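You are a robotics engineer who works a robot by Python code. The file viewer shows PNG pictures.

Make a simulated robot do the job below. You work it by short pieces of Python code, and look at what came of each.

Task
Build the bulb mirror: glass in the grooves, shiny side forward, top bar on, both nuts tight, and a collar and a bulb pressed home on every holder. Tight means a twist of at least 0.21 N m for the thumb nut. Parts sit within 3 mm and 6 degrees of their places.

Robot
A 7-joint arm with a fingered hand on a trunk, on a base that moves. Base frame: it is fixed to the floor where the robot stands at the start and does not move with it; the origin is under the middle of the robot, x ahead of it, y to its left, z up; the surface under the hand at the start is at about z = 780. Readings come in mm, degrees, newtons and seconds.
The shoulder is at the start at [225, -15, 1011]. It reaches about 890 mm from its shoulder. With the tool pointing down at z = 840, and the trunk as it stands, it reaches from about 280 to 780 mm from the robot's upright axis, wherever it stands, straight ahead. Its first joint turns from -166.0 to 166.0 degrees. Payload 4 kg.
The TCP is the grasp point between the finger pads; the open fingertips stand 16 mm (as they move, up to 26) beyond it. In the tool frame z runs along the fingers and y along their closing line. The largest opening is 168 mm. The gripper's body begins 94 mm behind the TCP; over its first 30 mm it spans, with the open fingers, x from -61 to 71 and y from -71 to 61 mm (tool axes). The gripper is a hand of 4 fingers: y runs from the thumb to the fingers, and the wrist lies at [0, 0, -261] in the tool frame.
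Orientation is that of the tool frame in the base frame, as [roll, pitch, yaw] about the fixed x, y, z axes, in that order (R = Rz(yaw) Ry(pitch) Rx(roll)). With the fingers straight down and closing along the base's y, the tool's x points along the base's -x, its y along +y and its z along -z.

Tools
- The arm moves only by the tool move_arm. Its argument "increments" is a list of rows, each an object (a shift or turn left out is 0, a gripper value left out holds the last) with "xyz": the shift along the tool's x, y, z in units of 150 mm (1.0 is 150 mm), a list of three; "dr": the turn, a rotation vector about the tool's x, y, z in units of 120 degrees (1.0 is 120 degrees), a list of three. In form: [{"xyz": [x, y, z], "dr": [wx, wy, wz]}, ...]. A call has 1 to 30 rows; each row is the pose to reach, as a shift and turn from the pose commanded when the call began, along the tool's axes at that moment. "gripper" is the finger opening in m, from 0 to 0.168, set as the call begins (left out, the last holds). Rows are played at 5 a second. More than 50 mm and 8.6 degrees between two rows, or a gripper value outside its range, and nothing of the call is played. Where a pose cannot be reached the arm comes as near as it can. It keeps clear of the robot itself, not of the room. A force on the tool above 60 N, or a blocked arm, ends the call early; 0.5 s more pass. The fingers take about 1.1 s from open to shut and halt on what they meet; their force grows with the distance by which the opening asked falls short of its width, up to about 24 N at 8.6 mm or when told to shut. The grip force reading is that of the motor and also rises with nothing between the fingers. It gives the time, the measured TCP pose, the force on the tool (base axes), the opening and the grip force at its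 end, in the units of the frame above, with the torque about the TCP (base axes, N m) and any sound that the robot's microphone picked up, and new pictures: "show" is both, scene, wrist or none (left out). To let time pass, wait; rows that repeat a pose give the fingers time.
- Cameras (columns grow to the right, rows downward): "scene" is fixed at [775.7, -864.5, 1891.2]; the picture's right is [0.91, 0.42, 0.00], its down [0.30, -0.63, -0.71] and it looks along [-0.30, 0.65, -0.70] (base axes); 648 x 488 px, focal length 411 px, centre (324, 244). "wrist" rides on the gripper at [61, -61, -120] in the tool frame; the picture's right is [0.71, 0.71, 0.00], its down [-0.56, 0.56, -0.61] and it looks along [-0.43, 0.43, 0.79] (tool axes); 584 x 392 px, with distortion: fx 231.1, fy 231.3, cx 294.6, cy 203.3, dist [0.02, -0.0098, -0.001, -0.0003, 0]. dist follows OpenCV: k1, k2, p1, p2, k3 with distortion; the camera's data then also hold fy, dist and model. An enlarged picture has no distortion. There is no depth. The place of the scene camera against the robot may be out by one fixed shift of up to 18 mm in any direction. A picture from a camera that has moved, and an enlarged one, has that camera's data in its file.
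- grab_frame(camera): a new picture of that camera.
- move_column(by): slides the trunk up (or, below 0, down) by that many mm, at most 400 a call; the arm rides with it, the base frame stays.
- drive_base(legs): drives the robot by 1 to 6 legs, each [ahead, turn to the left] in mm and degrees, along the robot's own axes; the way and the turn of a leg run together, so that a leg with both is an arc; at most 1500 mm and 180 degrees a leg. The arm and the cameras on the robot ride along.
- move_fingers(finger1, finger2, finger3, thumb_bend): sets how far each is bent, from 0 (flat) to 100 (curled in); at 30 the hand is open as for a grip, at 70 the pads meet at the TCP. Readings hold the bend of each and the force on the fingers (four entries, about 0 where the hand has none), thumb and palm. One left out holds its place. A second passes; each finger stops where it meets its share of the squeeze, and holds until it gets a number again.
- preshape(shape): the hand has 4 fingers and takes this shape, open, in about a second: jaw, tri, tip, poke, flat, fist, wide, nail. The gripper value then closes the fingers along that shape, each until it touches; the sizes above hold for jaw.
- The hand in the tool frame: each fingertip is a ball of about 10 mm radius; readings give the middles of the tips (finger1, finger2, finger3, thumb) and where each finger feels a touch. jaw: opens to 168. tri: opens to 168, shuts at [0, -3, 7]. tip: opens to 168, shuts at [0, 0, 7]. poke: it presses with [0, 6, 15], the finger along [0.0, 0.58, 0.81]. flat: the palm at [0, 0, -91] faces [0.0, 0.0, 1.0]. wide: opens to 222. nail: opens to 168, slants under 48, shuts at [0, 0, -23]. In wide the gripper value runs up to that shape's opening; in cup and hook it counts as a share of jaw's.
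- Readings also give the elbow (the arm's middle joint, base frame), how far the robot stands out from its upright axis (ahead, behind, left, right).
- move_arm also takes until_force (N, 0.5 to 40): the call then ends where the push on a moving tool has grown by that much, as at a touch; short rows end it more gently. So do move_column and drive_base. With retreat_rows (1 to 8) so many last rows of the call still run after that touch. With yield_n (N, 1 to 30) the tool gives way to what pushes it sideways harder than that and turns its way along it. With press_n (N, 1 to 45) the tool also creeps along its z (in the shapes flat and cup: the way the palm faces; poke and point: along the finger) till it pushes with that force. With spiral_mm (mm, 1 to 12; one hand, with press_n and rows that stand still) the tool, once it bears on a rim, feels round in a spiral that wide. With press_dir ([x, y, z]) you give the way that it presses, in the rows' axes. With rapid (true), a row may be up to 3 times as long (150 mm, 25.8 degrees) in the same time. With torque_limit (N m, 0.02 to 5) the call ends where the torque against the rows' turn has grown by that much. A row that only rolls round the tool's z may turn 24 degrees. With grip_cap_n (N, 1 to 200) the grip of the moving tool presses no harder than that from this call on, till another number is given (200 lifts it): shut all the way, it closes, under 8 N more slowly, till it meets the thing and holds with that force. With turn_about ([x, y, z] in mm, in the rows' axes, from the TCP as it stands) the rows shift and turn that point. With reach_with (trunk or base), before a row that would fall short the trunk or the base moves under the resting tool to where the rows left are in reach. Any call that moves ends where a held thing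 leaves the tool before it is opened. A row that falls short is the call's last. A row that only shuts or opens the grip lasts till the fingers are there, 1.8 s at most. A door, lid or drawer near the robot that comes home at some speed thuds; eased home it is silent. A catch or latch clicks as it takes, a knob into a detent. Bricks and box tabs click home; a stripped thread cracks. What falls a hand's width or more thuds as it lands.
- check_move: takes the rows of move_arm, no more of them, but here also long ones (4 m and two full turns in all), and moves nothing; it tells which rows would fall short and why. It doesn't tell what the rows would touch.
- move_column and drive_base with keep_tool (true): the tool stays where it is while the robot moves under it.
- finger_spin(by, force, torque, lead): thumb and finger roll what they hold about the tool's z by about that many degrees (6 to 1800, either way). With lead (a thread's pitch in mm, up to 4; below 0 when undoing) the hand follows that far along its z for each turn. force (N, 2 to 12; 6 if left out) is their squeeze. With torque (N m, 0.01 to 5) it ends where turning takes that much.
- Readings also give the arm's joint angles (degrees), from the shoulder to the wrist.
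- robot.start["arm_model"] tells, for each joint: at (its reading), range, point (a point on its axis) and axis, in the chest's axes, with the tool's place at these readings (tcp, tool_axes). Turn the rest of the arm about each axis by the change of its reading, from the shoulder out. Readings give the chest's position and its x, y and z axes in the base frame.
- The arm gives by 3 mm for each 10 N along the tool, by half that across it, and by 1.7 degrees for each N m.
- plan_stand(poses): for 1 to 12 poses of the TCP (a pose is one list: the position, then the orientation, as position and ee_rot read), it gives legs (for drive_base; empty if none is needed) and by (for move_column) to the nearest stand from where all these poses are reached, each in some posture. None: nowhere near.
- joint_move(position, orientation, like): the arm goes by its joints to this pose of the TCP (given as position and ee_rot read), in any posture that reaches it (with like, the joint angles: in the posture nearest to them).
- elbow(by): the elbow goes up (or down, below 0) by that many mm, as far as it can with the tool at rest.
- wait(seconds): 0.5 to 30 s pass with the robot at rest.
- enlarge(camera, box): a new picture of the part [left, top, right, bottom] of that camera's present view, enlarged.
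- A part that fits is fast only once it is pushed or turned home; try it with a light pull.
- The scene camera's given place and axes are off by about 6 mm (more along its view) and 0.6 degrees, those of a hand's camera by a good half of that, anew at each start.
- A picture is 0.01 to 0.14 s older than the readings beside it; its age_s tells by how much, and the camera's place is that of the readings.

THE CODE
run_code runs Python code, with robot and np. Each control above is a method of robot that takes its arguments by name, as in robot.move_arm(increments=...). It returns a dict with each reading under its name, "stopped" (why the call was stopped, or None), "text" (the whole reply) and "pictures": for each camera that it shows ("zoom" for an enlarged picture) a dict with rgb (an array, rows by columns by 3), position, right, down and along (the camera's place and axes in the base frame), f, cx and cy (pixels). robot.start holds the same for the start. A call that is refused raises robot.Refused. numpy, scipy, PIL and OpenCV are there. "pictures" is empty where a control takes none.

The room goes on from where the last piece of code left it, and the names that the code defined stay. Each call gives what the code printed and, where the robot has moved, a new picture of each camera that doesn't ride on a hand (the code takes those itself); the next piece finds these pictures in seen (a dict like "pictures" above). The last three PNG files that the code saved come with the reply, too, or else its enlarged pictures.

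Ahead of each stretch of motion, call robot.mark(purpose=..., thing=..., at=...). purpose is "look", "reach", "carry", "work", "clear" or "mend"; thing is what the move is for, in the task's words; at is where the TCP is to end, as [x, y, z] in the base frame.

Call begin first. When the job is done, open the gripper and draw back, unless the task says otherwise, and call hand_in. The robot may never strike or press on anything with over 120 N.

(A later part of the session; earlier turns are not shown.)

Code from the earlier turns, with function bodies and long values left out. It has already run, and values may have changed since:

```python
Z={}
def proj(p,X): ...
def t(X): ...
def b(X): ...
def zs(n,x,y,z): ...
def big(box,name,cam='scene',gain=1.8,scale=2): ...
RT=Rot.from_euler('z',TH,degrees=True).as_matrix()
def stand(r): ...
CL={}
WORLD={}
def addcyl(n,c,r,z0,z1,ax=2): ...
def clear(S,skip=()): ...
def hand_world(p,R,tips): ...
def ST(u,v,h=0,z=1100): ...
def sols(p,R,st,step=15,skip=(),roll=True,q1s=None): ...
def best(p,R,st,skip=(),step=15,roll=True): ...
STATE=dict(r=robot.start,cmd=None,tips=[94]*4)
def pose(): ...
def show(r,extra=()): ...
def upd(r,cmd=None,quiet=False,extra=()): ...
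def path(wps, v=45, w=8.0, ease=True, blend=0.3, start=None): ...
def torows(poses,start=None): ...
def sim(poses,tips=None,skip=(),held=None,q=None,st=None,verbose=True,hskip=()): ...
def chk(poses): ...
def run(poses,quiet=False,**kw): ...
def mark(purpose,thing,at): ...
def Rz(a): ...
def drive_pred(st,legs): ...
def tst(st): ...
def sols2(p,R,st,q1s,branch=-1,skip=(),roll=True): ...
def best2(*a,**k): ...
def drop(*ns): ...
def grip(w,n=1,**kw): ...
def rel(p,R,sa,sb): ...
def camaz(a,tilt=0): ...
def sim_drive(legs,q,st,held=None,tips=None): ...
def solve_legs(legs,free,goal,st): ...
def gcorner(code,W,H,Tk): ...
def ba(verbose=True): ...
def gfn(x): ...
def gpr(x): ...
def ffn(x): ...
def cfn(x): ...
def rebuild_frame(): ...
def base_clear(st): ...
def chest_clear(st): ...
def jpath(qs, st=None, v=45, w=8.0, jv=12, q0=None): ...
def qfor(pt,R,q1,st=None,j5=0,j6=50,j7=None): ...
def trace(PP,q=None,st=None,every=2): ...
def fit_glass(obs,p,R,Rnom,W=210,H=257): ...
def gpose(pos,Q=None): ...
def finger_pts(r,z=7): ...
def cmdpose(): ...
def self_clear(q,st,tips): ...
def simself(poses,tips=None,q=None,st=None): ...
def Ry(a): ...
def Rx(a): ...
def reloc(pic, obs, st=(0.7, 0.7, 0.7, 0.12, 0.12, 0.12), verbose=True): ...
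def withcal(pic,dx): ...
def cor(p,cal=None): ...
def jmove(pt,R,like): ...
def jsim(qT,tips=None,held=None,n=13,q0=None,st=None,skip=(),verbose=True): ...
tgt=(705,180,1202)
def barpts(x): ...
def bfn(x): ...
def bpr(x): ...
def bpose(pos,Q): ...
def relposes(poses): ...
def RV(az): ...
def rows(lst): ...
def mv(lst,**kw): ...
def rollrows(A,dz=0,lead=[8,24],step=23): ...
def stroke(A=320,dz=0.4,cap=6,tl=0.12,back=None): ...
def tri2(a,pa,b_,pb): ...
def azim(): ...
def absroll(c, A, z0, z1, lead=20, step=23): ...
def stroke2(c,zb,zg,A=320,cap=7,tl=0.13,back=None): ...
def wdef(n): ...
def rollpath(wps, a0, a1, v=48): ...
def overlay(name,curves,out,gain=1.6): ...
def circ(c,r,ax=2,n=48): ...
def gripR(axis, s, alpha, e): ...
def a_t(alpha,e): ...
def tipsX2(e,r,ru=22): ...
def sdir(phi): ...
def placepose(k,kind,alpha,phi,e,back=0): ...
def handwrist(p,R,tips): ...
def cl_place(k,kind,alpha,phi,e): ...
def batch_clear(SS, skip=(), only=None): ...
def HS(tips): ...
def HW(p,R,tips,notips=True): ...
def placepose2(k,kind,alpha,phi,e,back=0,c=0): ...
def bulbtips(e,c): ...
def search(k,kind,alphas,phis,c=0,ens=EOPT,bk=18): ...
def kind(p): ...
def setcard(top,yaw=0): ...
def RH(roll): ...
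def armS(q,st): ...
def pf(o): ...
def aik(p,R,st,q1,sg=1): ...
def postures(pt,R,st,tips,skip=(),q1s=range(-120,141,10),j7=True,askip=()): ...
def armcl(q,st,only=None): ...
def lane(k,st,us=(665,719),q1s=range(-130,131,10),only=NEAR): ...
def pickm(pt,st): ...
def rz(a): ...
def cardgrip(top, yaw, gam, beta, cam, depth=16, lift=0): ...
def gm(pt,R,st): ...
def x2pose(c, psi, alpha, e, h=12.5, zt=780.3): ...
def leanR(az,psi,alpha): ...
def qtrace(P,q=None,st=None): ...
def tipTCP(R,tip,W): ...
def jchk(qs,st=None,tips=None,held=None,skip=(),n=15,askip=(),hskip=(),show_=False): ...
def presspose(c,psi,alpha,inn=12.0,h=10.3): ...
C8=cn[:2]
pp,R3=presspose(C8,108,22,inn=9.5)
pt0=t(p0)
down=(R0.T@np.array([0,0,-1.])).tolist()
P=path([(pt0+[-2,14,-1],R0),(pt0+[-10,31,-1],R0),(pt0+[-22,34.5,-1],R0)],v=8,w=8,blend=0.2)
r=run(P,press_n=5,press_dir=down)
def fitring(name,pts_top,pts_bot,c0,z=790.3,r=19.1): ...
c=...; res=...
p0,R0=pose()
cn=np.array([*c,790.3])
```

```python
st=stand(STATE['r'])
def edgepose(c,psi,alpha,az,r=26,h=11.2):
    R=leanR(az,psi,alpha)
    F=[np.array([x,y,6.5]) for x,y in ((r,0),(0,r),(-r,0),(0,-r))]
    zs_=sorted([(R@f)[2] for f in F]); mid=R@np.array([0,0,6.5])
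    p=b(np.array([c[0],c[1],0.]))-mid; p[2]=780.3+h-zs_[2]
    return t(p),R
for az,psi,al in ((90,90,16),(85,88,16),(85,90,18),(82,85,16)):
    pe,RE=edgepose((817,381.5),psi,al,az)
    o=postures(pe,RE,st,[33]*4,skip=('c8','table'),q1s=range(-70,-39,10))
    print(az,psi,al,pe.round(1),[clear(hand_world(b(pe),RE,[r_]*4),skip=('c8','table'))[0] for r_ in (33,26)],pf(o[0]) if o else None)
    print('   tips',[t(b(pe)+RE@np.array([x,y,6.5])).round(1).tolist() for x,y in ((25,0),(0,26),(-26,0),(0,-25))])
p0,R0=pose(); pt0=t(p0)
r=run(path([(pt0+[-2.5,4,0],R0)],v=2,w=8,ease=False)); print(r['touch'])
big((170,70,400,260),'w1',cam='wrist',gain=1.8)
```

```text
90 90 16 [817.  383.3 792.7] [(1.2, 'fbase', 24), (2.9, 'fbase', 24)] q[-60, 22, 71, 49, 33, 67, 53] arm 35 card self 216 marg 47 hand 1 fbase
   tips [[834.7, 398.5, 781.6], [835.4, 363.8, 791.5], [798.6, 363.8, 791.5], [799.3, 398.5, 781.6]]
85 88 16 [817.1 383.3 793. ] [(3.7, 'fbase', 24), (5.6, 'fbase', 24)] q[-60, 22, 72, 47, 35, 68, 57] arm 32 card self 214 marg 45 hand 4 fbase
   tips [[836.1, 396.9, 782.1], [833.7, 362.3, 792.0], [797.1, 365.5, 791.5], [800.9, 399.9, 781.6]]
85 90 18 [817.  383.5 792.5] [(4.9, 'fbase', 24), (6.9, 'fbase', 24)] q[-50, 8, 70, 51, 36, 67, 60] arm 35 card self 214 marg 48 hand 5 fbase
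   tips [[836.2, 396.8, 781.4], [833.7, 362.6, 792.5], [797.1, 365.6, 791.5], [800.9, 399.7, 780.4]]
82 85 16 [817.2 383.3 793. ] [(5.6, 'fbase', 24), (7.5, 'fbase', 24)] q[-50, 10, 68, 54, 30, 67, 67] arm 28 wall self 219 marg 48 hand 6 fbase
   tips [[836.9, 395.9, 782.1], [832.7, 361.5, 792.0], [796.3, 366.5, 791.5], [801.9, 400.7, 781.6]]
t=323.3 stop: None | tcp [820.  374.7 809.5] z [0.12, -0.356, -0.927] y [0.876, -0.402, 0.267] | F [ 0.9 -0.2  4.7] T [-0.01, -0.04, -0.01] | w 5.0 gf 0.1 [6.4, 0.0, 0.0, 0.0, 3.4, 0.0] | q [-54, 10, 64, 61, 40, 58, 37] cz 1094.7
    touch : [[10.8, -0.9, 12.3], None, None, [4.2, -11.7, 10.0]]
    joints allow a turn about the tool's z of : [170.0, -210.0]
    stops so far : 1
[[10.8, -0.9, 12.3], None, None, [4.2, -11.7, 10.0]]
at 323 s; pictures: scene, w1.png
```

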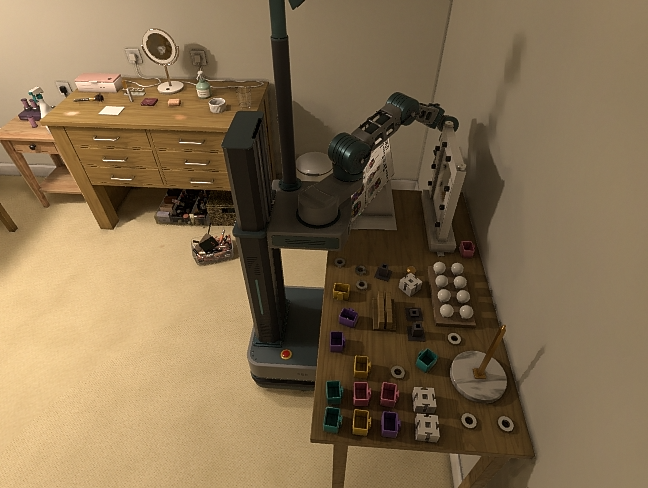

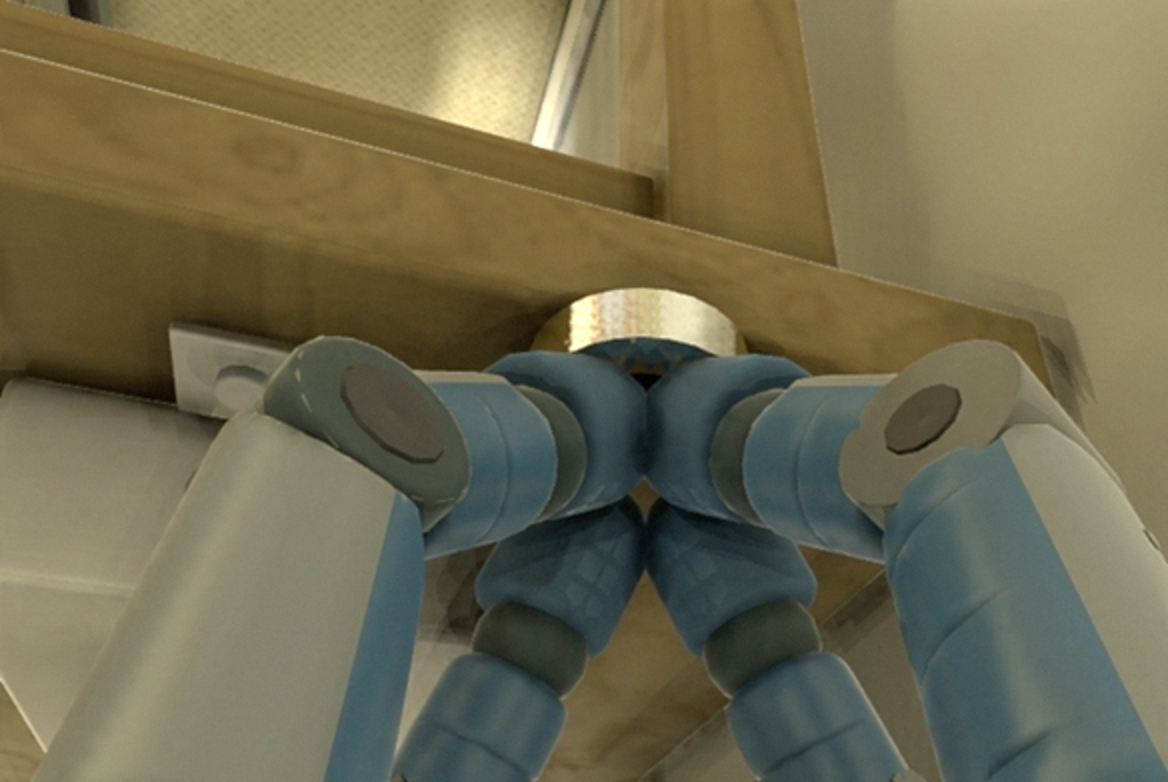

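```python
pe,RE=edgepose((818,381),89,16,87)
mark('reach','collar behind the frame',pe)
p0,R0=pose(); pt0=t(p0)
r=run(path([(pt0+[0,0,9],R0)],v=9,w=7,ease=False))
P=path([(pe+[0,2,24],RE)],v=10,w=7); sim(P,tips=[33]*4,skip=('c8',))
r=run(P,gripper=0.048); STATE['tips']=[33]*4
print(r['fingertips'])
big((190,80,400,260),'w1',cam='wrist',gain=1.8)
```

```text
t=324.1 stop: None | tcp [819.3 376.1 816.2] z [0.116, -0.355, -0.928] y [0.876, -0.405, 0.264] | F [-0.1 -0.4  0.2] T [0.02, 0.0, -0.01] | w 4.9 gf 0.0 [0.0, 0.0, 0.0, 0.0, 0.1, 0.0] | q [-53, 9, 64, 61, 41, 59, 36] cz 1094.7
    joints allow a turn about the tool's z of : [170.0, -210.0]
    stops so far : 1
sim rows 5 err 0.0001 margin 43 arm (33.5, 'wall', 19, 4) hand (-5.6, 'fbase', 27, 0) held  q [-55, 15, 66, 52, 35, 68, 56]
t=325.5 stop: None | tcp [816.8 384.7 816.5] z [-0.002, -0.275, -0.961] y [0.671, -0.713, 0.203] | F [-1.3 -0.2 -0.1] T [0.01, -0.0, 0.0] | w 48.4 gf 0.1 [0.0, 0.0, 0.0, 0.0, 0.0, 0.0] | q [-55, 15, 66, 53, 34, 68, 56] cz 1094.7
    joints allow a turn about the tool's z of : [140.0, -240.0]
    stops so far : 1
[[33.0, -0.1, 7.1], [0.3, 32.6, 6.8], [-33.5, -1.3, 7.2], [-0.4, -34.4, 6.1]]
at 325 s; pictures: scene, w1.png
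```

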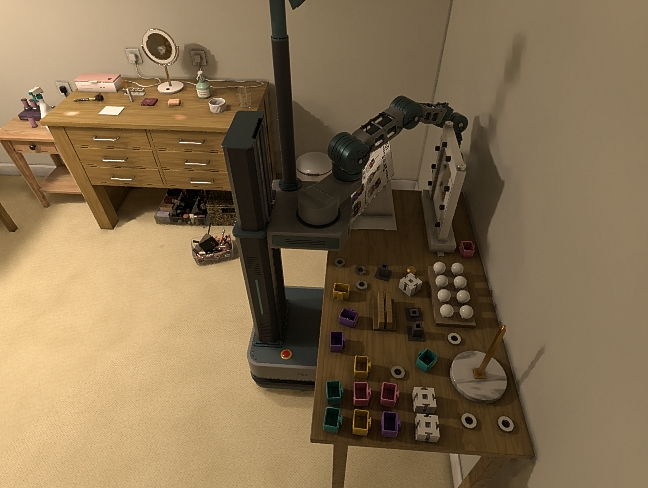

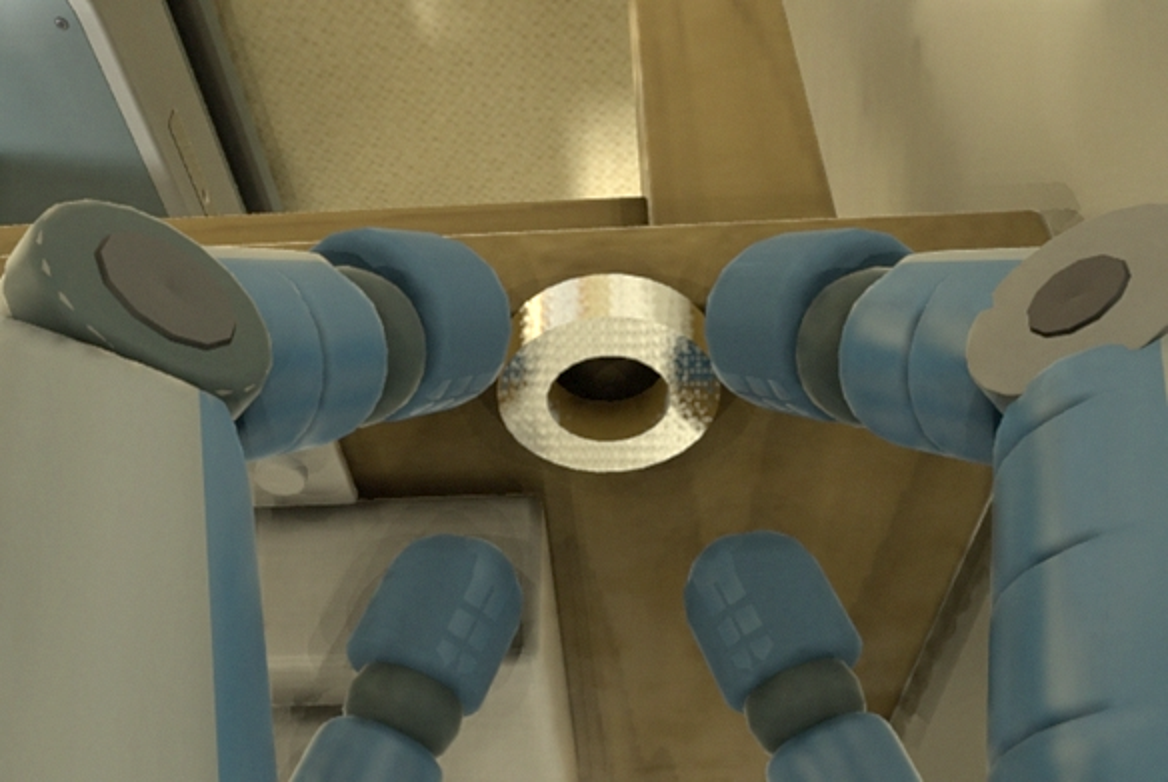

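```python
import inspect, time
print(STATE)
print(pose())
print([w[0] if isinstance(w,(list,tuple)) else w for w in WORLD][:80])
from PIL import Image
Image.fromarray(Z['w1']['rgb']).save('w1.png')
print(Z['w1']['rgb'].shape, {k:v for k,v in Z['w1'].items() if k!='rgb'})
```

```text
{'r': {'stopped': None, 'text': "clock: 325.5\nposition: [619.0, 657.3, 816.5]\nee_rot: [168.1, 10.7, 62.5]\nwrist_force: [-1.1, -0.7, -0.1]\nwrist_torque: [0.01, 0.0, 0.0]\nwidth: 48.4\ngripper_force: 0.1\nshape: jaw\nbend: [59.0, 59.0, 59.0, 58.0]\nfinger forces: [0.0, 0.0, 0.0, 0.0, 0.0, 0.0]\nfingertips: [[33.0, -0.1, 7.1], [0.3, 32.6, 6.8], [-33.5, -1.3, 7.2], [-0.4, -34.4, 6.1]]\njoint angles: [-54.7, 15.0, 66.1, 52.8, 34.3, 68.1, 56.4]\nelbow: [434.8, 523.4, 1167.0]\njoints allow a turn about the tool's z of: [140.0, -240.0]\ntrunk travel left (down, up): [-579.0, 11.0]\nrobot x, y, heading: [219.4, 110.6, 21.7]\nstands out: [642.0, 262.0, 506.0, 267.0]\nchest position: [216.6, 113.7, 1094.7]\nchest axes: [[0.9301, 0.3673, 0.0001], [-0.3673, 0.9301, -0.0001], [-0.0002, 0.0001, 1.0]]\nstops so far: 1", 'clock': 325.5, 'position': [619.0, 657.3, 816.5], 'ee_rot': [168.1, 10.7, 62.5], 'wrist_force': [-1.1, -0.7, -0.1], 'wrist_torque': [0.01, 0.0, 0.0], 'width': 48.4, 'gripper_force': 0.1, 'shape': 'jaw', 'bend': [59.0, 59.0, 59.0, 58.0], 'finger forces': [0.0, 0.0, 0.0, 0.0, 0.0, 0.0], 'fingertips': [[33.0, -0.1, 7.1], [0.3, 32.6, 6.8], [-33.5, -1.3, 7.2], [-0.4, -34.4, 6.1]], 'joint angles': [-54.7, 15.0, 66.1, 52.8, 34.3, 68.1, 56.4], 'elbow': [434.8, 523.4, 1167.0], "joints allow a turn about the tool's z of": [140.0, -240.0], 'trunk travel left (down, up)': [-579.0, 11.0], 'robot x, y, heading': [219.4, 110.6, 21.7], 'stands out': [642.0, 262.0, 506.0, 267.0], 'chest position': [216.6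, 113.7, 1094.7], 'chest axes': [[0.9301, 0.3673, 0.0001], [-0.3673, 0.9301, -0.0001], [-0.0002, 0.0001, 1.0]], 'stops so far': 1, 'pictures': {}}, 'cmd': (array([620.1, 657.8, 816.9]), array([[ 0.5,  0.9,  0.1],
       [ 0.9, -0.4, -0.3],
       [-0.2,  0.2, -1. ]])), 'tips': [33, 33, 33, 33], 'card': (array([552., 331.]), 1.7)}
(array([619. , 657.3, 816.5]), array([[ 0.5,  0.9,  0.1],
       [ 0.9, -0.4, -0.3],
       [-0.2,  0.2, -1. ]]))
['table', 'wall', 'card', 'fbase', 'postR', 'postL', 'studR', 'studL', 'hR1', 'hR2', 'hR3', 'hL1', 'hL2', 'hL3', 'rack', 'rack2', 'tray', 'b00', 'b10', 'b01', 'b11', 'b02', 'b12', 'b03', 'b13', 'y1', 'p1', 'p2', 'y2', 't1', 't2', 'k1', 'y3', 'k2', 'p3', 't3', 'pink', 'hub1', 'hub2', 'hub3', 'sp1', 'sp2', 'sp3', 'sp1b', 'sp2b', 'sp3b', 'ball', 'marble', 'pole', 'c1', 'c2', 'c3', 'c4', 'c5', 'c6', 'c7', 'c8', 'gusR', 'gusL', 'cbase', 'glass', 'bar', 'hT1', 'hT2', 'nutR', 'y2c', 'nutL', 'tabL', 'tabR']
(782, 1168, 3) {'position': array([581. , 768.3, 907.8]), 'right': array([0.9, 0.3, 0. ]), 'down': array([ 0.2, -0.6,  0.8]), 'along': array([ 0.3, -0.8, -0.6]), 'f': 1010.8, 'cx': 582.3, 'cy': 535.7, 'age_s': 0.101}
at 325 s; pictures: w1.png
```

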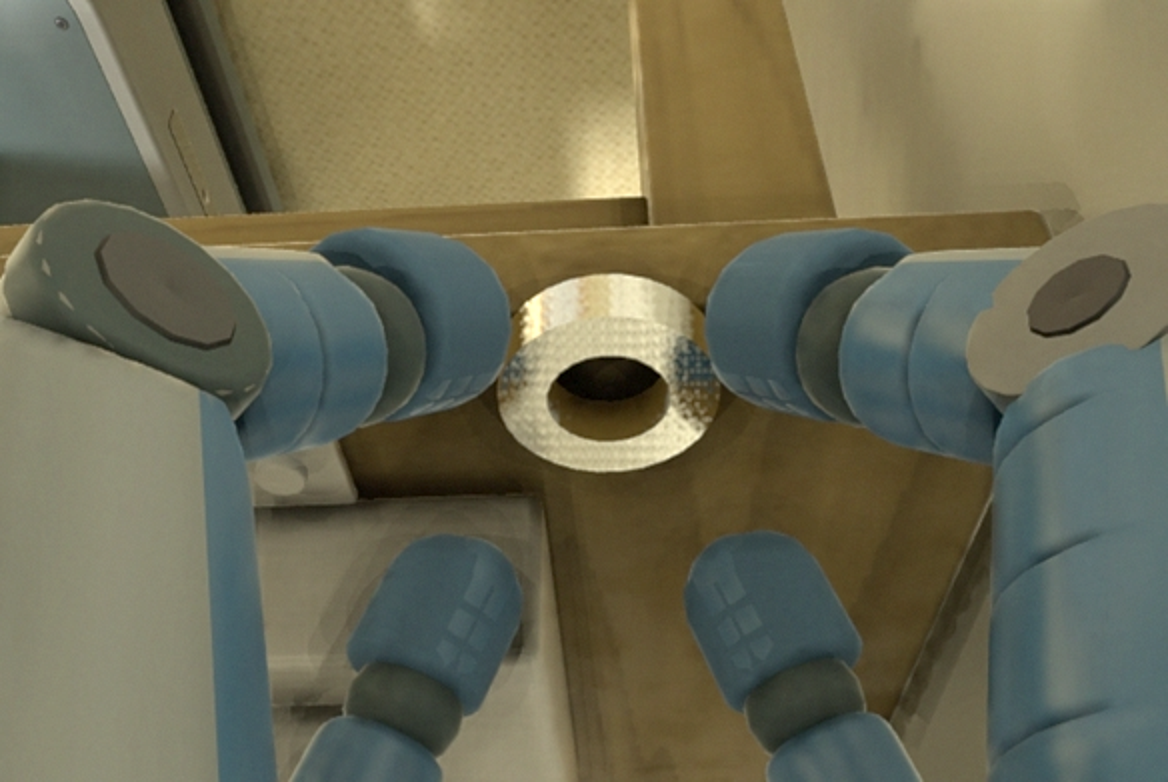

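```python
print(zs('w1',608,396,790.3))
for px in [(499,392),(719,388),(608,471),(608,318),(548,398),(668,398),(608,441),(608,356)]:
    print(px, zs('w1',px[0],px[1],790.3))
c=zs('w1',608,394,790.3)
c=np.array(c).ravel()
print(c)
edge=np.array([[u,389,780.3] for u in np.linspace(740,896,20)])
overlay('w1',[(circ([c[0],c[1],790.3],19.1),(255,0,0)),(circ([c[0],c[1],780.3],19.1),(0,255,0)),(edge,(0,0,255))],'ov.png')
```

```text
[818.5 382.4 790.3]
(499, 392) [800.3 384.4 790.3]
(719, 388) [837.1 383.3 790.3]
(608, 471) [817.9 362.8 790.3]
(608, 318) [819.  399.6 790.3]
(548, 398) [808.4 382.5 790.3]
(668, 398) [828.6 381.4 790.3]
(608, 441) [818.1 371.  790.3]
(608, 356) [818.8 391.6 790.3]
[818.5 382.9 790.3]
at 325 s; pictures: ov.png
```

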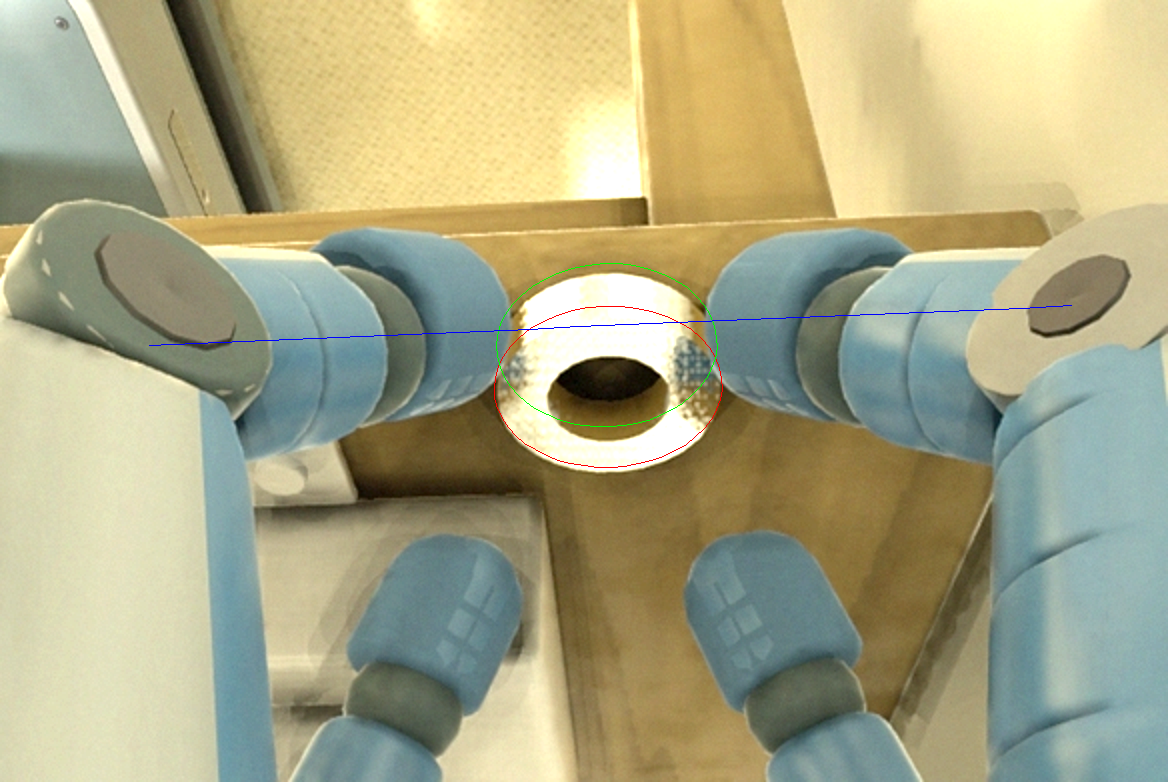

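```python
print(zs('w1',608,229,780.3), zs('w1',1040,213,780.3), zs('w1',608,229,755), zs('w1',1040,213,755), zs('w1',990,500,780.3))
im=Z['w1']['rgb'][170:520,400:1100].astype(float)
lo,hi=30,170
im=np.clip((im-lo)/(hi-lo),0,1)*255
Image.fromarray(im.astype(np.uint8)).resize((1400,700),Image.LANCZOS).save('a.png')
print([k for k in Z.keys()][-15:])
```

```text
[819.5 408.6 780.3] [885.  407.8 780.3] [819.4 389.6 755. ] [897.7 388.7 755. ] [896.7 336.8 780.3]
['w1_raw', 'w2_raw', 's1old', 'c8a_raw', 'c8a', 'bulbs1_raw', 'bulbs1', 'k0_raw', 'k0', 'k1_raw', 'k1', 's4_raw', 's4', 'w3_raw', 'w3']
at 325 s; pictures: a.png
```

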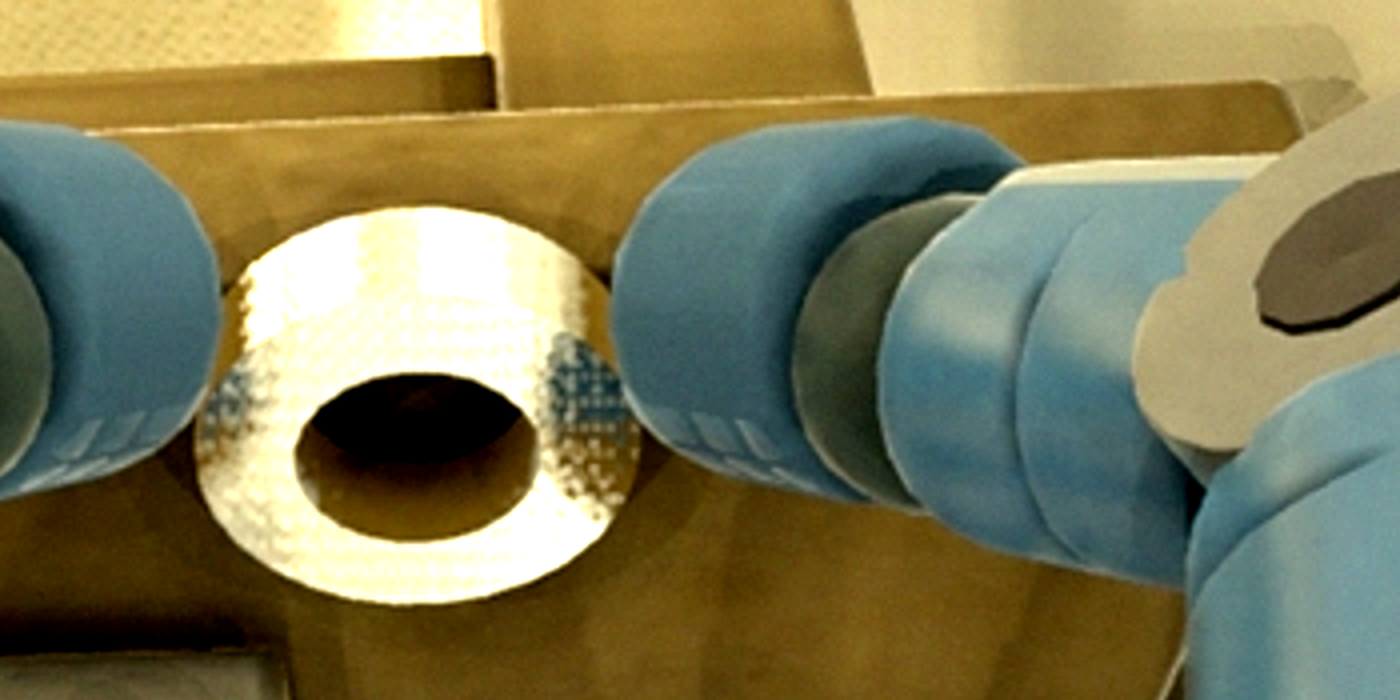

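```python
np.set_printoptions(precision=2,suppress=True)
pe,RE=edgepose((818.6,383.0),89,16,87)
print(pe, RE)
p0,R0=pose()
print(t(p0), RT.T@R0 if 'RT' in globals() else None)
print(STATE['cmd'][0], t(STATE['cmd'][0]))
P=path([(pe+np.array([0,0,4]),RE)],v=20)
print(type(P), len(P), P[-1])
sim(P,tips=[33]*4)
# tip positions in table frame at the grip
for r_ in (33,26):
    for d in [(1,0),(0,1),(-1,0),(0,-1)]:
        Rt=RE if abs(np.dot(RE[:,2],(RT.T@R0)[:,2]))>0.999 else RT.T@RE
        print(r_, d, pe+Rt@np.array([d[0]*r_,d[1]*r_,6.5]))
```

```text
[818.63 384.79 792.86] [[ 0.46  0.89  0.1 ]
 [ 0.87 -0.42 -0.26]
 [-0.19  0.2  -0.96]]
[816.83 384.7  816.5 ] [[ 0.74  0.67 -0.  ]
 [ 0.64 -0.71 -0.27]
 [-0.19  0.2  -0.96]]
[620.08 657.83 816.86] [818.03 384.79 816.86]
<class 'list'> 3 (array([620.64, 658.05, 796.86]), array([[ 0.46,  0.89,  0.1 ],
       [ 0.87, -0.42, -0.26],
       [-0.19,  0.2 , -0.96]]))
sim rows 3 err 0.0001 margin 48 arm (32.4, 'wall', 19, 2) hand (-2.5, 'c8', 17, 2) held  q [-55, 16, 69, 52, 32, 67, 58]
33 (1, 0) [843.11 404.21 780.41]
33 (0, 1) [840.7  359.41 793.26]
33 (-1, 0) [794.09 361.79 792.82]
33 (0, -1) [796.5  406.59 779.96]
26 (1, 0) [837.91 399.71 781.72]
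26 (0, 1) [836.01 364.41 791.85]
26 (-1, 0) [799.29 366.29 791.5 ]
26 (0, -1) [801.19 401.59 781.37]
at 325 s; pictures: none, as the robot has not moved
```

```python
pe,RE=edgepose((818.6,382.2),89,16,87)
P=path([(pe+np.array([0,0,-3]),RE)],v=9)
sim(P,tips=[33]*4,skip=('c8','table'))
mark('reach','collar',pe)
r=run(P,until_force=2.0)
print(t(pose()[0]))
big([150,20,450,260],'w1',cam='wrist')
```

```text
sim rows 5 err 0.0002 margin 48 arm (32.2, 'wall', 19, 4) hand (1.8, 'fbase', 24, 4) held  q [-55, 16, 70, 52, 31, 66, 59]
t=327.4 stop: stopped in row 5: the force on the tool changed by as much as was asked; the commanded pose now lies on the row's line, as far along as the tool got | tcp [821.46 384.17 791.1 ] z [-0.008, -0.276, -0.961] y [0.665, -0.719, 0.201] | F [-0.02  0.22  0.5 ] T [-0.04, 0.03, -0.02] | w 49.0 gf 0.1 [0.0, 0.1, 0.8, 0.1, 0.1, 0.0] | q [-54, 15, 70, 51, 32, 67, 59] cz 1094.7
    touch : [None, None, [-34.7, -5.9, 16.9], None]
    joints allow a turn about the tool's z of : [140.0, -240.0]
    stops so far : 1
    stopped in row 5 : the force on the tool changed by as much as was asked; the commanded pose now lies on the row's line, as far along as the tool got
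[821.46 384.17 791.1 ]
at 327 s; pictures: scene, w1.png
```

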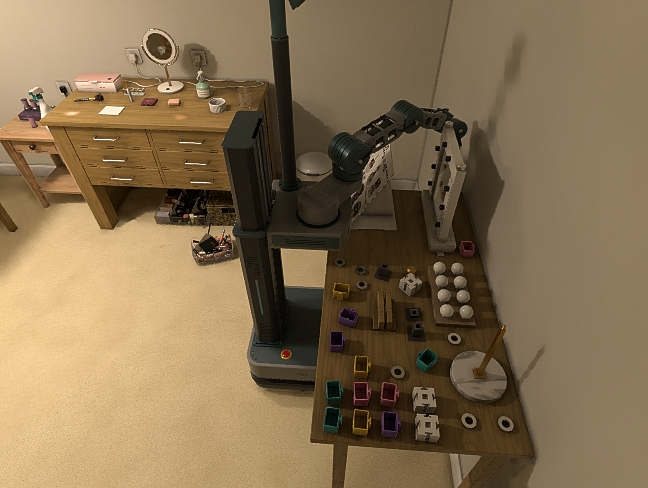

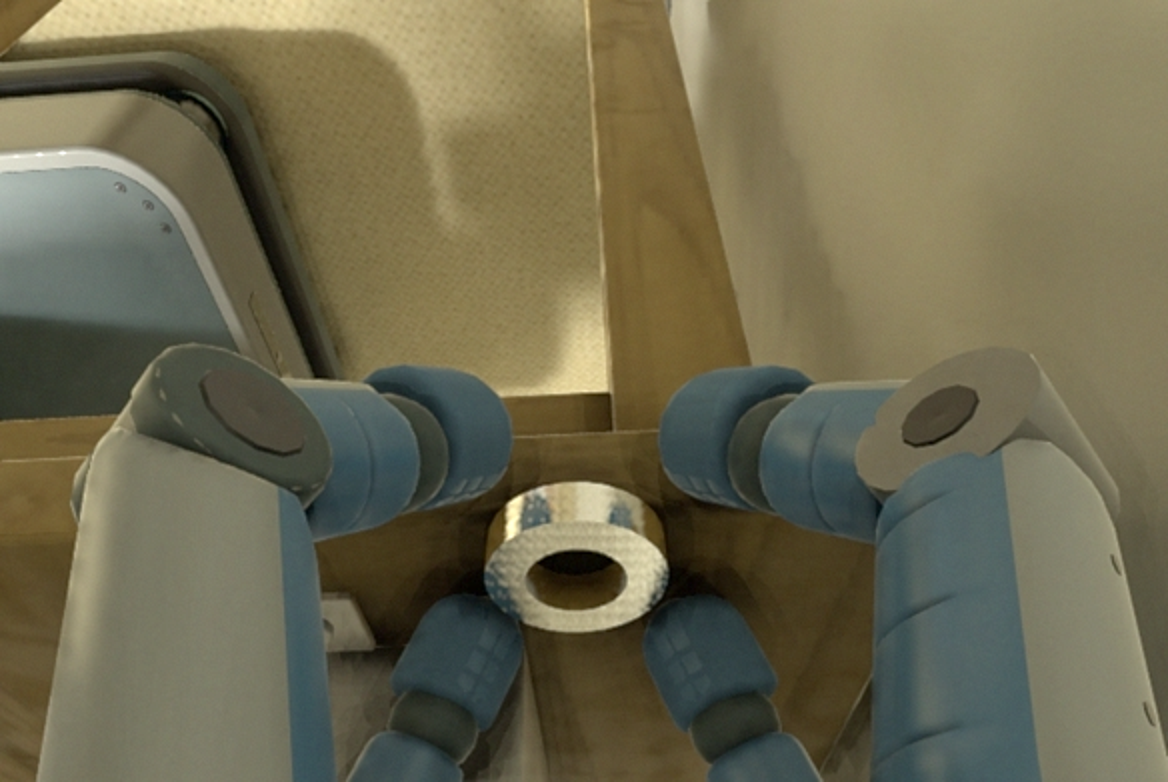

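```python
R0=pose()[1]
pd=(R0.T@np.array([0,0,-1.0])).tolist()
r=grip(0.0,n=3,grip_cap_n=10,press_n=1.5,press_dir=pd)
print(r['fingertips'], r['finger forces'])
big([190,90,410,260],'w1',cam='wrist')
```

```text
t=329.2 stop: None | tcp [820.23 383.79 793.6 ] z [-0.009, -0.274, -0.962] y [0.665, -0.72, 0.199] | F [ 0.08 -0.35  0.4 ] T [0.0, -0.02, -0.03] | w 35.6 gf 6.4 [5.8, 6.5, 7.8, 0.0, 6.0, 0.0] | q [-54, 15, 70, 51, 32, 67, 59] cz 1094.7
    mean force : [-0.23, -0.15, 0.84]
    touch : [[15.4, -1.6, 7.0], [-0.9, 19.8, 5.9], [-22.2, -0.3, 7.0], [-1.1, -18.6, 7.0]]
    joints allow a turn about the tool's z of : [140.0, -240.0]
    stops so far : 1
    fingertips [[22.4, -0.3, 6.1], [0.1, 27.2, 6.3], [-29.1, 0.0, 7.0], [0.2, -26.0, 6.8]]
[[22.4, -0.3, 6.1], [0.1, 27.2, 6.3], [-29.1, 0.0, 7.0], [0.2, -26.0, 6.8]] [5.8, 6.5, 7.8, 0.0, 6.0, 0.0]
at 329 s; pictures: scene, w1.png
```

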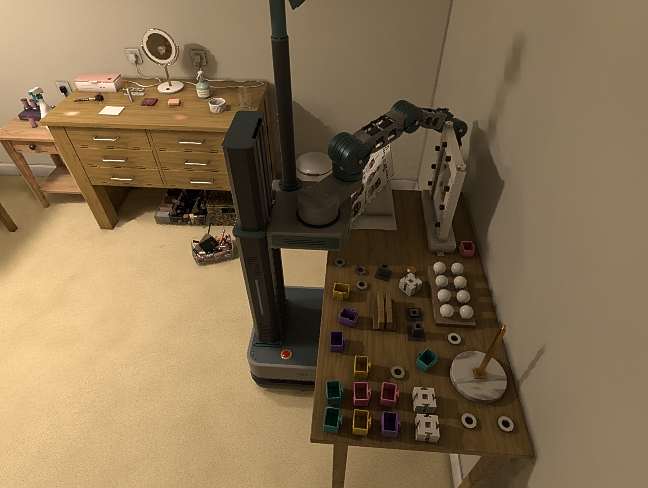

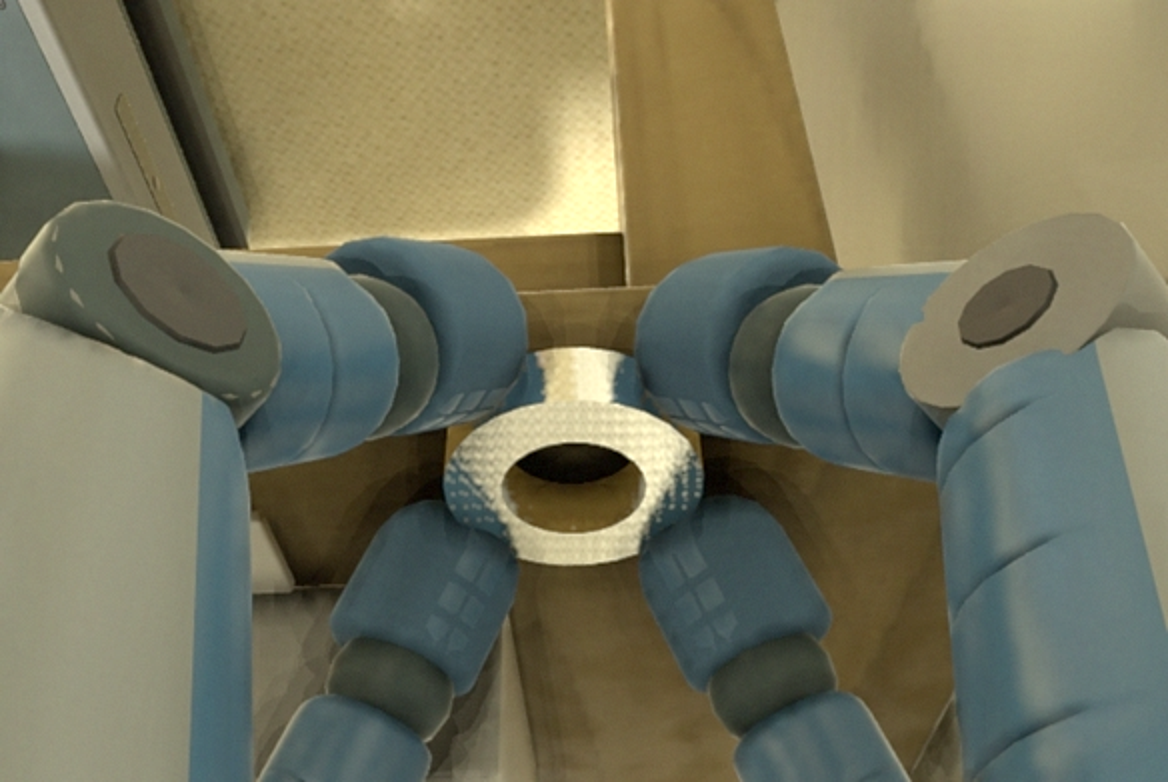

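```python
STATE['tips']=[23,27,29,26]
p0=t(STATE['cmd'][0]); R0=STATE['cmd'][1]
tgt=p0+np.array([0,14,40])
P=path([(p0+np.array([0,2,14]),R0),(tgt,R0)],v=12)
sim(P,tips=STATE['tips'],skip=('c8','table'))
mark('carry','collar',tgt)
r=run(P)
print(r['fingertips'], r['finger forces'])
big([190,90,410,260],'w1',cam='wrist')
```

```text
Traceback (most recent call last):
  File "code193", line 2, in <module>
    p0=t(STATE['cmd'][0]); R0=STATE['cmd'][1]
         ~~~~~~~~~~~~^^^
TypeError: 'NoneType' object is not subscriptable
at 329 s; pictures: none, as the robot has not moved
```

```python
STATE['tips']=[23,27,29,26]
p0=t(pose()[0]); R0=RE
tgt=p0+np.array([-1,14,40])
P=path([(p0+np.array([-0.5,2,14]),R0),(tgt,R0)],v=12)
sim(P,tips=STATE['tips'],skip=('c8','table'))
mark('carry','collar',tgt)
r=run(P)
print(r['fingertips'], r['finger forces'])
big([190,90,410,260],'w1',cam='wrist')
```

```text
sim rows 6 err 0.0002 margin 42 arm (30.2, 'wall', 19, 0) hand (6.6, 'fbase', 25, 0) held  q [-48, 5, 68, 47, 42, 73, 52]
t=330.9 stop: None | tcp [818.75 398.02 831.8 ] z [-0.005, -0.276, -0.961] y [0.673, -0.712, 0.201] | F [ 0.58 -0.44 -0.9 ] T [0.0, 0.03, -0.01] | w 35.5 gf 6.7 [5.6, 6.4, 6.5, 0.0, 5.8, 0.0] | q [-49, 6, 67, 48, 41, 72, 53] cz 1094.7
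    touch : [[16.1, -0.8, 7.2], [-0.3, 19.6, 5.8], [-22.0, 0.9, 5.7], [-1.0, -19.0, 6.8]]
    joints allow a turn about the tool's z of : [130.0, -230.0]
    stops so far : 1
[[22.4, -0.3, 6.1], [0.1, 27.2, 6.3], [-29.1, 0.0, 7.0], [0.2, -26.0, 6.8]] [5.6, 6.4, 6.5, 0.0, 5.8, 0.0]
at 331 s; pictures: scene, w1.png
```

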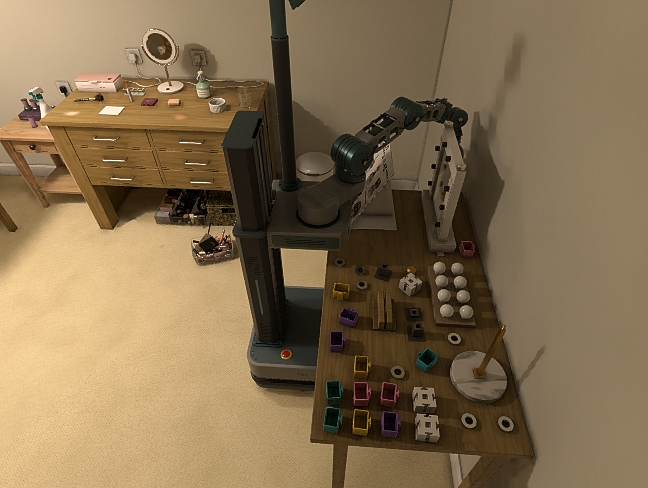

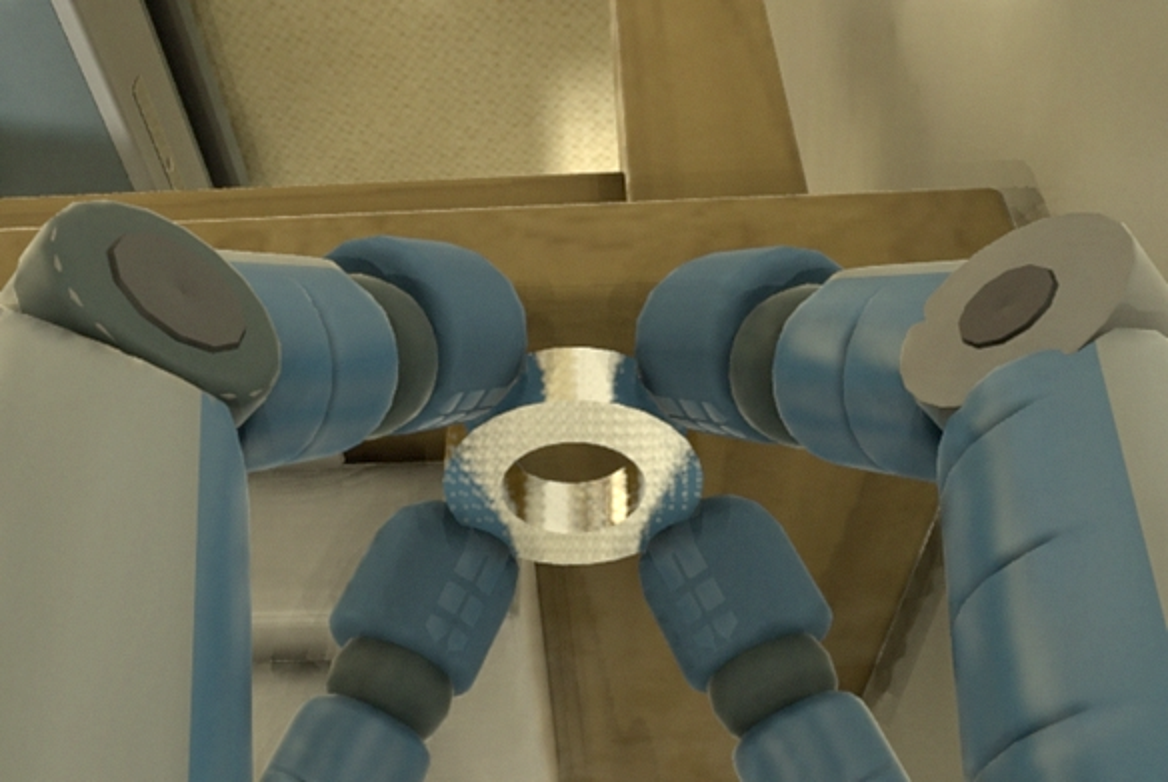

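```python
from scipy.optimize import least_squares
def camtool(name,ps=None):
    p,R=ps or pose(); c=dict(cor(Z[name]))
    c['position']=R.T@(np.array(c['position'])-p)
    for k in ('right','down','along'): c[k]=R.T@np.array(c[k])
    return c
def ring3(c,a,r,n=240):
    a=np.array(a,float);a/=np.linalg.norm(a);e1=np.cross(a,[0,1,0.3]);e1/=np.linalg.norm(e1);e2=np.cross(a,e1)
    th=np.linspace(0,2*np.pi,n)[:,None];return np.array(c)+r*(np.cos(th)*e1+np.sin(th)*e2)
def pdist(curve,pts):
    A=curve[:-1];B=curve[1:];o=[]
    for p in np.array(pts,float):
        d=B-A;s_=np.clip(((p-A)*d).sum(1)/(d*d).sum(1),0,1);q=A+s_[:,None]*d;i=np.argmin(((q-p)**2).sum(1))
        o.append(np.linalg.norm(q[i]-p)*np.sign(np.cross(d[i],p-A[i])))
    return o
def fitheld(cam,outer,inner,back,x0=(0,0,8,0,0),inback=()):
    def f(x):
        a=np.array([x[3],x[4],1.0]);a/=np.linalg.norm(a)
        o=pdist(proj(cam,ring3(x[:3],a,19.1)),outer)+pdist(proj(cam,ring3(x[:3],a,10.4)),inner)
        if len(back): o+=pdist(proj(cam,ring3(x[:3]+10*a,a,19.1)),back)
        if len(inback): o+=pdist(proj(cam,ring3(x[:3]+10*a,a,10.4)),inback)
        return o
    s=least_squares(f,x0,x_scale=[1,1,1,.02,.02]);a=np.array([s.x[3],s.x[4],1.0]);a/=np.linalg.norm(a)
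    return s.x[:3],a,np.round(s.fun,1)
cam=camtool('w1')
c_,a_,res=fitheld(cam,[(444,482),(703,478),(575,402),(575,564)],[(503,487),(643,485),(573,443),(573,532)],[(578,347)],x0=(-3,0,3,0.19,-0.2),inback=[(573,482)])
print(c_,a_,np.degrees(np.arccos(a_[2])),res, cam['position'])
```

```text
[-3.6   0.83  4.41] [ 0.25 -0.13  0.96] 16.145331207895822 [-0.1 -0.   1.1  0.1  0.3  0.1 -0.9  0.1 -0.6 -0.6] [  61.15  -65.61 -122.25]
at 331 s; pictures: none, as the robot has not moved
```

```python
st0=stand(STATE['r']); print(tst(st0))
for k in ['T1','T2','R1','R2','R3']:
    print(k,lane(k,st0))
for (u,v) in [(215,-200),(230,-200),(200,-220),(150,-200),(100,-200),(50,-170)]:
    st=ST(u,v,0,1100)
    print((u,v),'base',round(base_clear(st)),'chest',chest_clear(st), {k:round(lane(k,st)[0]) for k in ['T1','T2','R1','R2','R3']}, {k:round(pickm((*CL[k][:2],798),st)) for k in CL if k!='c8'} if isinstance(CL,dict) else CL)
```

```text
[ 243.55   26.48    0.05 1094.7 ]
T1 (-99, None)
T2 (-99, None)
R1 (-99, None)
R2 (-99, None)
R3 (-99, None)
(215, -200) base 151 chest (46.0, 'y1', 2) {'T1': 26, 'T2': 28, 'R1': -8, 'R2': 17, 'R3': -99} {'y1': -99, 'p1': 4, 'p2': 9, 'y2': 28, 't1': 35, 't2': 47, 'k1': 38, 'y3': 47, 'k2': 44, 'p3': 57, 't3': 47, 'hub1': 57, 'hub2': 63, 'hub3': 30, 'sp1': 32, 'sp2': 37, 'sp3': 18, 'pink': 65, 'ball': 35, 'pole': 65, 'marL': 60, 'marR': 52, 'c1': 1, 'c2': 7, 'c3': 4, 'c4': 37, 'c5': 55, 'c6': 65, 'c7': 35, 'nut1': 21, 'nut2': -99}
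(230, -200) base 151 chest (46.0, 'y1', 2) {'T1': 20, 'T2': 23, 'R1': -9, 'R2': 16, 'R3': -99} {'y1': -99, 'p1': 2, 'p2': 10, 'y2': 27, 't1': 34, 't2': 46, 'k1': 36, 'y3': 47, 'k2': 43, 'p3': 55, 't3': 44, 'hub1': 55, 'hub2': 64, 'hub3': 27, 'sp1': 30, 'sp2': 35, 'sp3': 15, 'pink': 63, 'ball': 32, 'pole': 65, 'marL': 59, 'marR': 58, 'c1': -99, 'c2': 5, 'c3': 2, 'c4': 36, 'c5': 52, 'c6': 64, 'c7': 42, 'nut1': 21, 'nut2': 12}
(200, -220) base 131 chest (46.0, 'y1', 4) {'T1': 33, 'T2': 34, 'R1': 6, 'R2': 16, 'R3': 4} {'y1': -99, 'p1': 4, 'p2': 10, 'y2': 27, 't1': 30, 't2': 41, 'k1': 36, 'y3': 50, 'k2': 43, 'p3': 54, 't3': 44, 'hub1': 57, 'hub2': 65, 'hub3': 31, 'sp1': 34, 'sp2': 38, 'sp3': 22, 'pink': 65, 'ball': 39, 'pole': 63, 'marL': 58, 'marR': 49, 'c1': 4, 'c2': 10, 'c3': 8, 'c4': 39, 'c5': 55, 'c6': 65, 'c7': 34, 'nut1': 22, 'nut2': -99}
(150, -200) base 156 chest (67.3, 'y1', 2) {'T1': 42, 'T2': 41, 'R1': 16, 'R2': 18, 'R3': 43} {'y1': 4, 'p1': 11, 'p2': 17, 'y2': 34, 't1': 37, 't2': 47, 'k1': 44, 'y3': 56, 'k2': 53, 'p3': 65, 't3': 57, 'hub1': 65, 'hub2': 65, 'hub3': 38, 'sp1': 43, 'sp2': 44, 'sp3': 28, 'pink': 51, 'ball': 46, 'pole': 56, 'marL': 65, 'marR': -99, 'c1': 9, 'c2': 17, 'c3': 14, 'c4': 46, 'c5': 64, 'c6': 48, 'c7': -99, 'nut1': 29, 'nut2': -99}
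(100, -200) base 172 chest (107.6, 'table', 4) {'T1': 42, 'T2': 41, 'R1': 21, 'R2': 33, 'R3': 48} {'y1': 12, 'p1': 20, 'p2': 23, 'y2': 39, 't1': 43, 't2': 53, 'k1': 49, 'y3': 62, 'k2': 60, 'p3': 65, 't3': 64, 'hub1': 65, 'hub2': 61, 'hub3': 50, 'sp1': 53, 'sp2': 55, 'sp3': 36, 'pink': 16, 'ball': 53, 'pole': 31, 'marL': 65, 'marR': -99, 'c1': 14, 'c2': 24, 'c3': 21, 'c4': 52, 'c5': 65, 'c6': 19, 'c7': -99, 'nut1': 36, 'nut2': -99}
(50, -170) base 223 chest (143.1, 'table', 4) {'T1': 42, 'T2': 41, 'R1': 20, 'R2': 33, 'R3': 48} {'y1': 21, 'p1': 28, 'p2': 30, 'y2': 50, 't1': 50, 't2': 61, 'k1': 59, 'y3': 65, 'k2': 65, 'p3': 65, 't3': 65, 'hub1': 57, 'hub2': 31, 'hub3': 57, 'sp1': 62, 'sp2': 65, 'sp3': 44, 'pink': -99, 'ball': 62, 'pole': -99, 'marL': 40, 'marR': -99, 'c1': 21, 'c2': 29, 'c3': 29, 'c4': 62, 'c5': 53, 'c6': -99, 'c7': -99, 'nut1': 47, 'nut2': -99}
at 331 s; pictures: none, as the robot has not moved
```

```python
q0=np.array(STATE['r']['joint angles'])
for (u,v) in [(668,360),(675,355),(680,350),(660,350),(690,360),(650,340),(670,340)]:
    for az in (87,45,0):
        o=postures((u,v,798),RV(az),st0,[33]*4,skip=('table','c8'),q1s=range(-100,0,10))
        if o: print((u,v),az,np.round(o[0]['q']).astype(int).tolist(),'arm',o[0]['arm'],'hand',o[0]['hand'],'m',round(o[0]['m']),'self',round(o[0]['self']))
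print('T2',lane('T2',ST(215,-200,0,1100)),'T1',lane('T1',ST(215,-200,0,1100)))
```

```text
(668, 360) 87 [-100, 77, 46, 93, 0, 41, 71] arm (15.7, 'hL3', 19) hand (-1.9, 'fbase', 14) m 54 self 211
(668, 360) 45 [-100, 77, 46, 93, 0, 41, 113] arm (15.7, 'hL3', 19) hand (5.0, 'fbase', 4) m 54 self 211
(668, 360) 0 [-100, 77, 46, 93, 0, 41, 158] arm (15.7, 'hL3', 19) hand (-3.7, 'fbase', 4) m 14 self 211
(675, 355) 87 [-100, 78, 47, 92, 0, 42, 70] arm (7.6, 'hL3', 19) hand (-7.0, 'fbase', 14) m 55 self 214
(675, 355) 45 [-100, 78, 47, 92, 0, 42, 112] arm (7.6, 'hL3', 19) hand (0.2, 'fbase', 4) m 55 self 214
(675, 355) 0 [-100, 78, 47, 92, 0, 42, 157] arm (7.6, 'hL3', 19) hand (-7.2, 'fbase', 4) m 15 self 214
(680, 350) 87 [-100, 79, 47, 91, 0, 42, 70] arm (1.1, 'hL3', 19) hand (-7.2, 'fbase', 14) m 56 self 215
(680, 350) 45 [-100, 79, 47, 91, 0, 42, 112] arm (1.1, 'hL3', 19) hand (-4.5, 'fbase', 5) m 56 self 215
(680, 350) 0 [-100, 79, 47, 91, 0, 42, 157] arm (1.1, 'hL3', 19) hand (-8.9, 'fbase', 5) m 15 self 215
(660, 350) 87 [-100, 78, 44, 97, 0, 39, 71] arm (18.1, 'hL3', 19) hand (5.7, 'fbase', 14) m 50 self 206
(660, 350) 45 [-100, 78, 44, 97, 0, 39, 113] arm (18.1, 'hL3', 19) hand (-4.3, 'fbase', 4) m 50 self 206
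(660, 350) 0 [-100, 78, 44, 97, 0, 39, 158] arm (18.1, 'hL3', 19) hand (1.5, 'postL', 43) m 14 self 206
(690, 360) 87 [-100, 78, 49, 86, 0, 44, 70] arm (-0.5, 'postL', 19) hand (-17.2, 'fbase', 15) m 57 self 221
(690, 360) 45 [-100, 78, 49, 86, 0, 44, 112] arm (-0.5, 'postL', 19) hand (5.0, 'fbase', 4) m 57 self 221
(690, 360) 0 [-100, 78, 49, 86, 0, 44, 157] arm (-0.5, 'postL', 19) hand (-18.9, 'fbase', 5) m 15 self 221
(650, 340) 87 [-100, 78, 42, 101, 0, 37, 70] arm (24.7, 'hL3', 19) hand (15.5, 'fbase', 13) m 46 self 194
(650, 340) 45 [-100, 78, 42, 101, 0, 37, 112] arm (24.7, 'hL3', 19) hand (-1.8, 'fbase', 4) m 46 self 201
(650, 340) 0 [-100, 78, 42, 101, 0, 37, 157] arm (24.7, 'hL3', 19) hand (-8.5, 'postL', 43) m 15 self 195
(670, 340) 87 [-100, 79, 45, 95, 0, 40, 69] arm (6.0, 'hL3', 19) hand (-3.6, 'fbase', 14) m 52 self 209
(670, 340) 45 [-100, 79, 45, 95, 0, 40, 111] arm (6.0, 'hL3', 19) hand (-11.9, 'fbase', 5) m 52 self 209
(670, 340) 0 [-100, 79, 45, 95, 0, 40, 156] arm (6.0, 'hL3', 19) hand (-8.5, 'postL', 43) m 16 self 209
T2 (np.float64(28.07663081674093), [-130, 75, 46, 91, 64, -25, 176]) T1 (np.float64(26.47821598945363), [-130, 83, 37, 110, 63, -35, -177])
at 331 s; pictures: none, as the robot has not moved
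```

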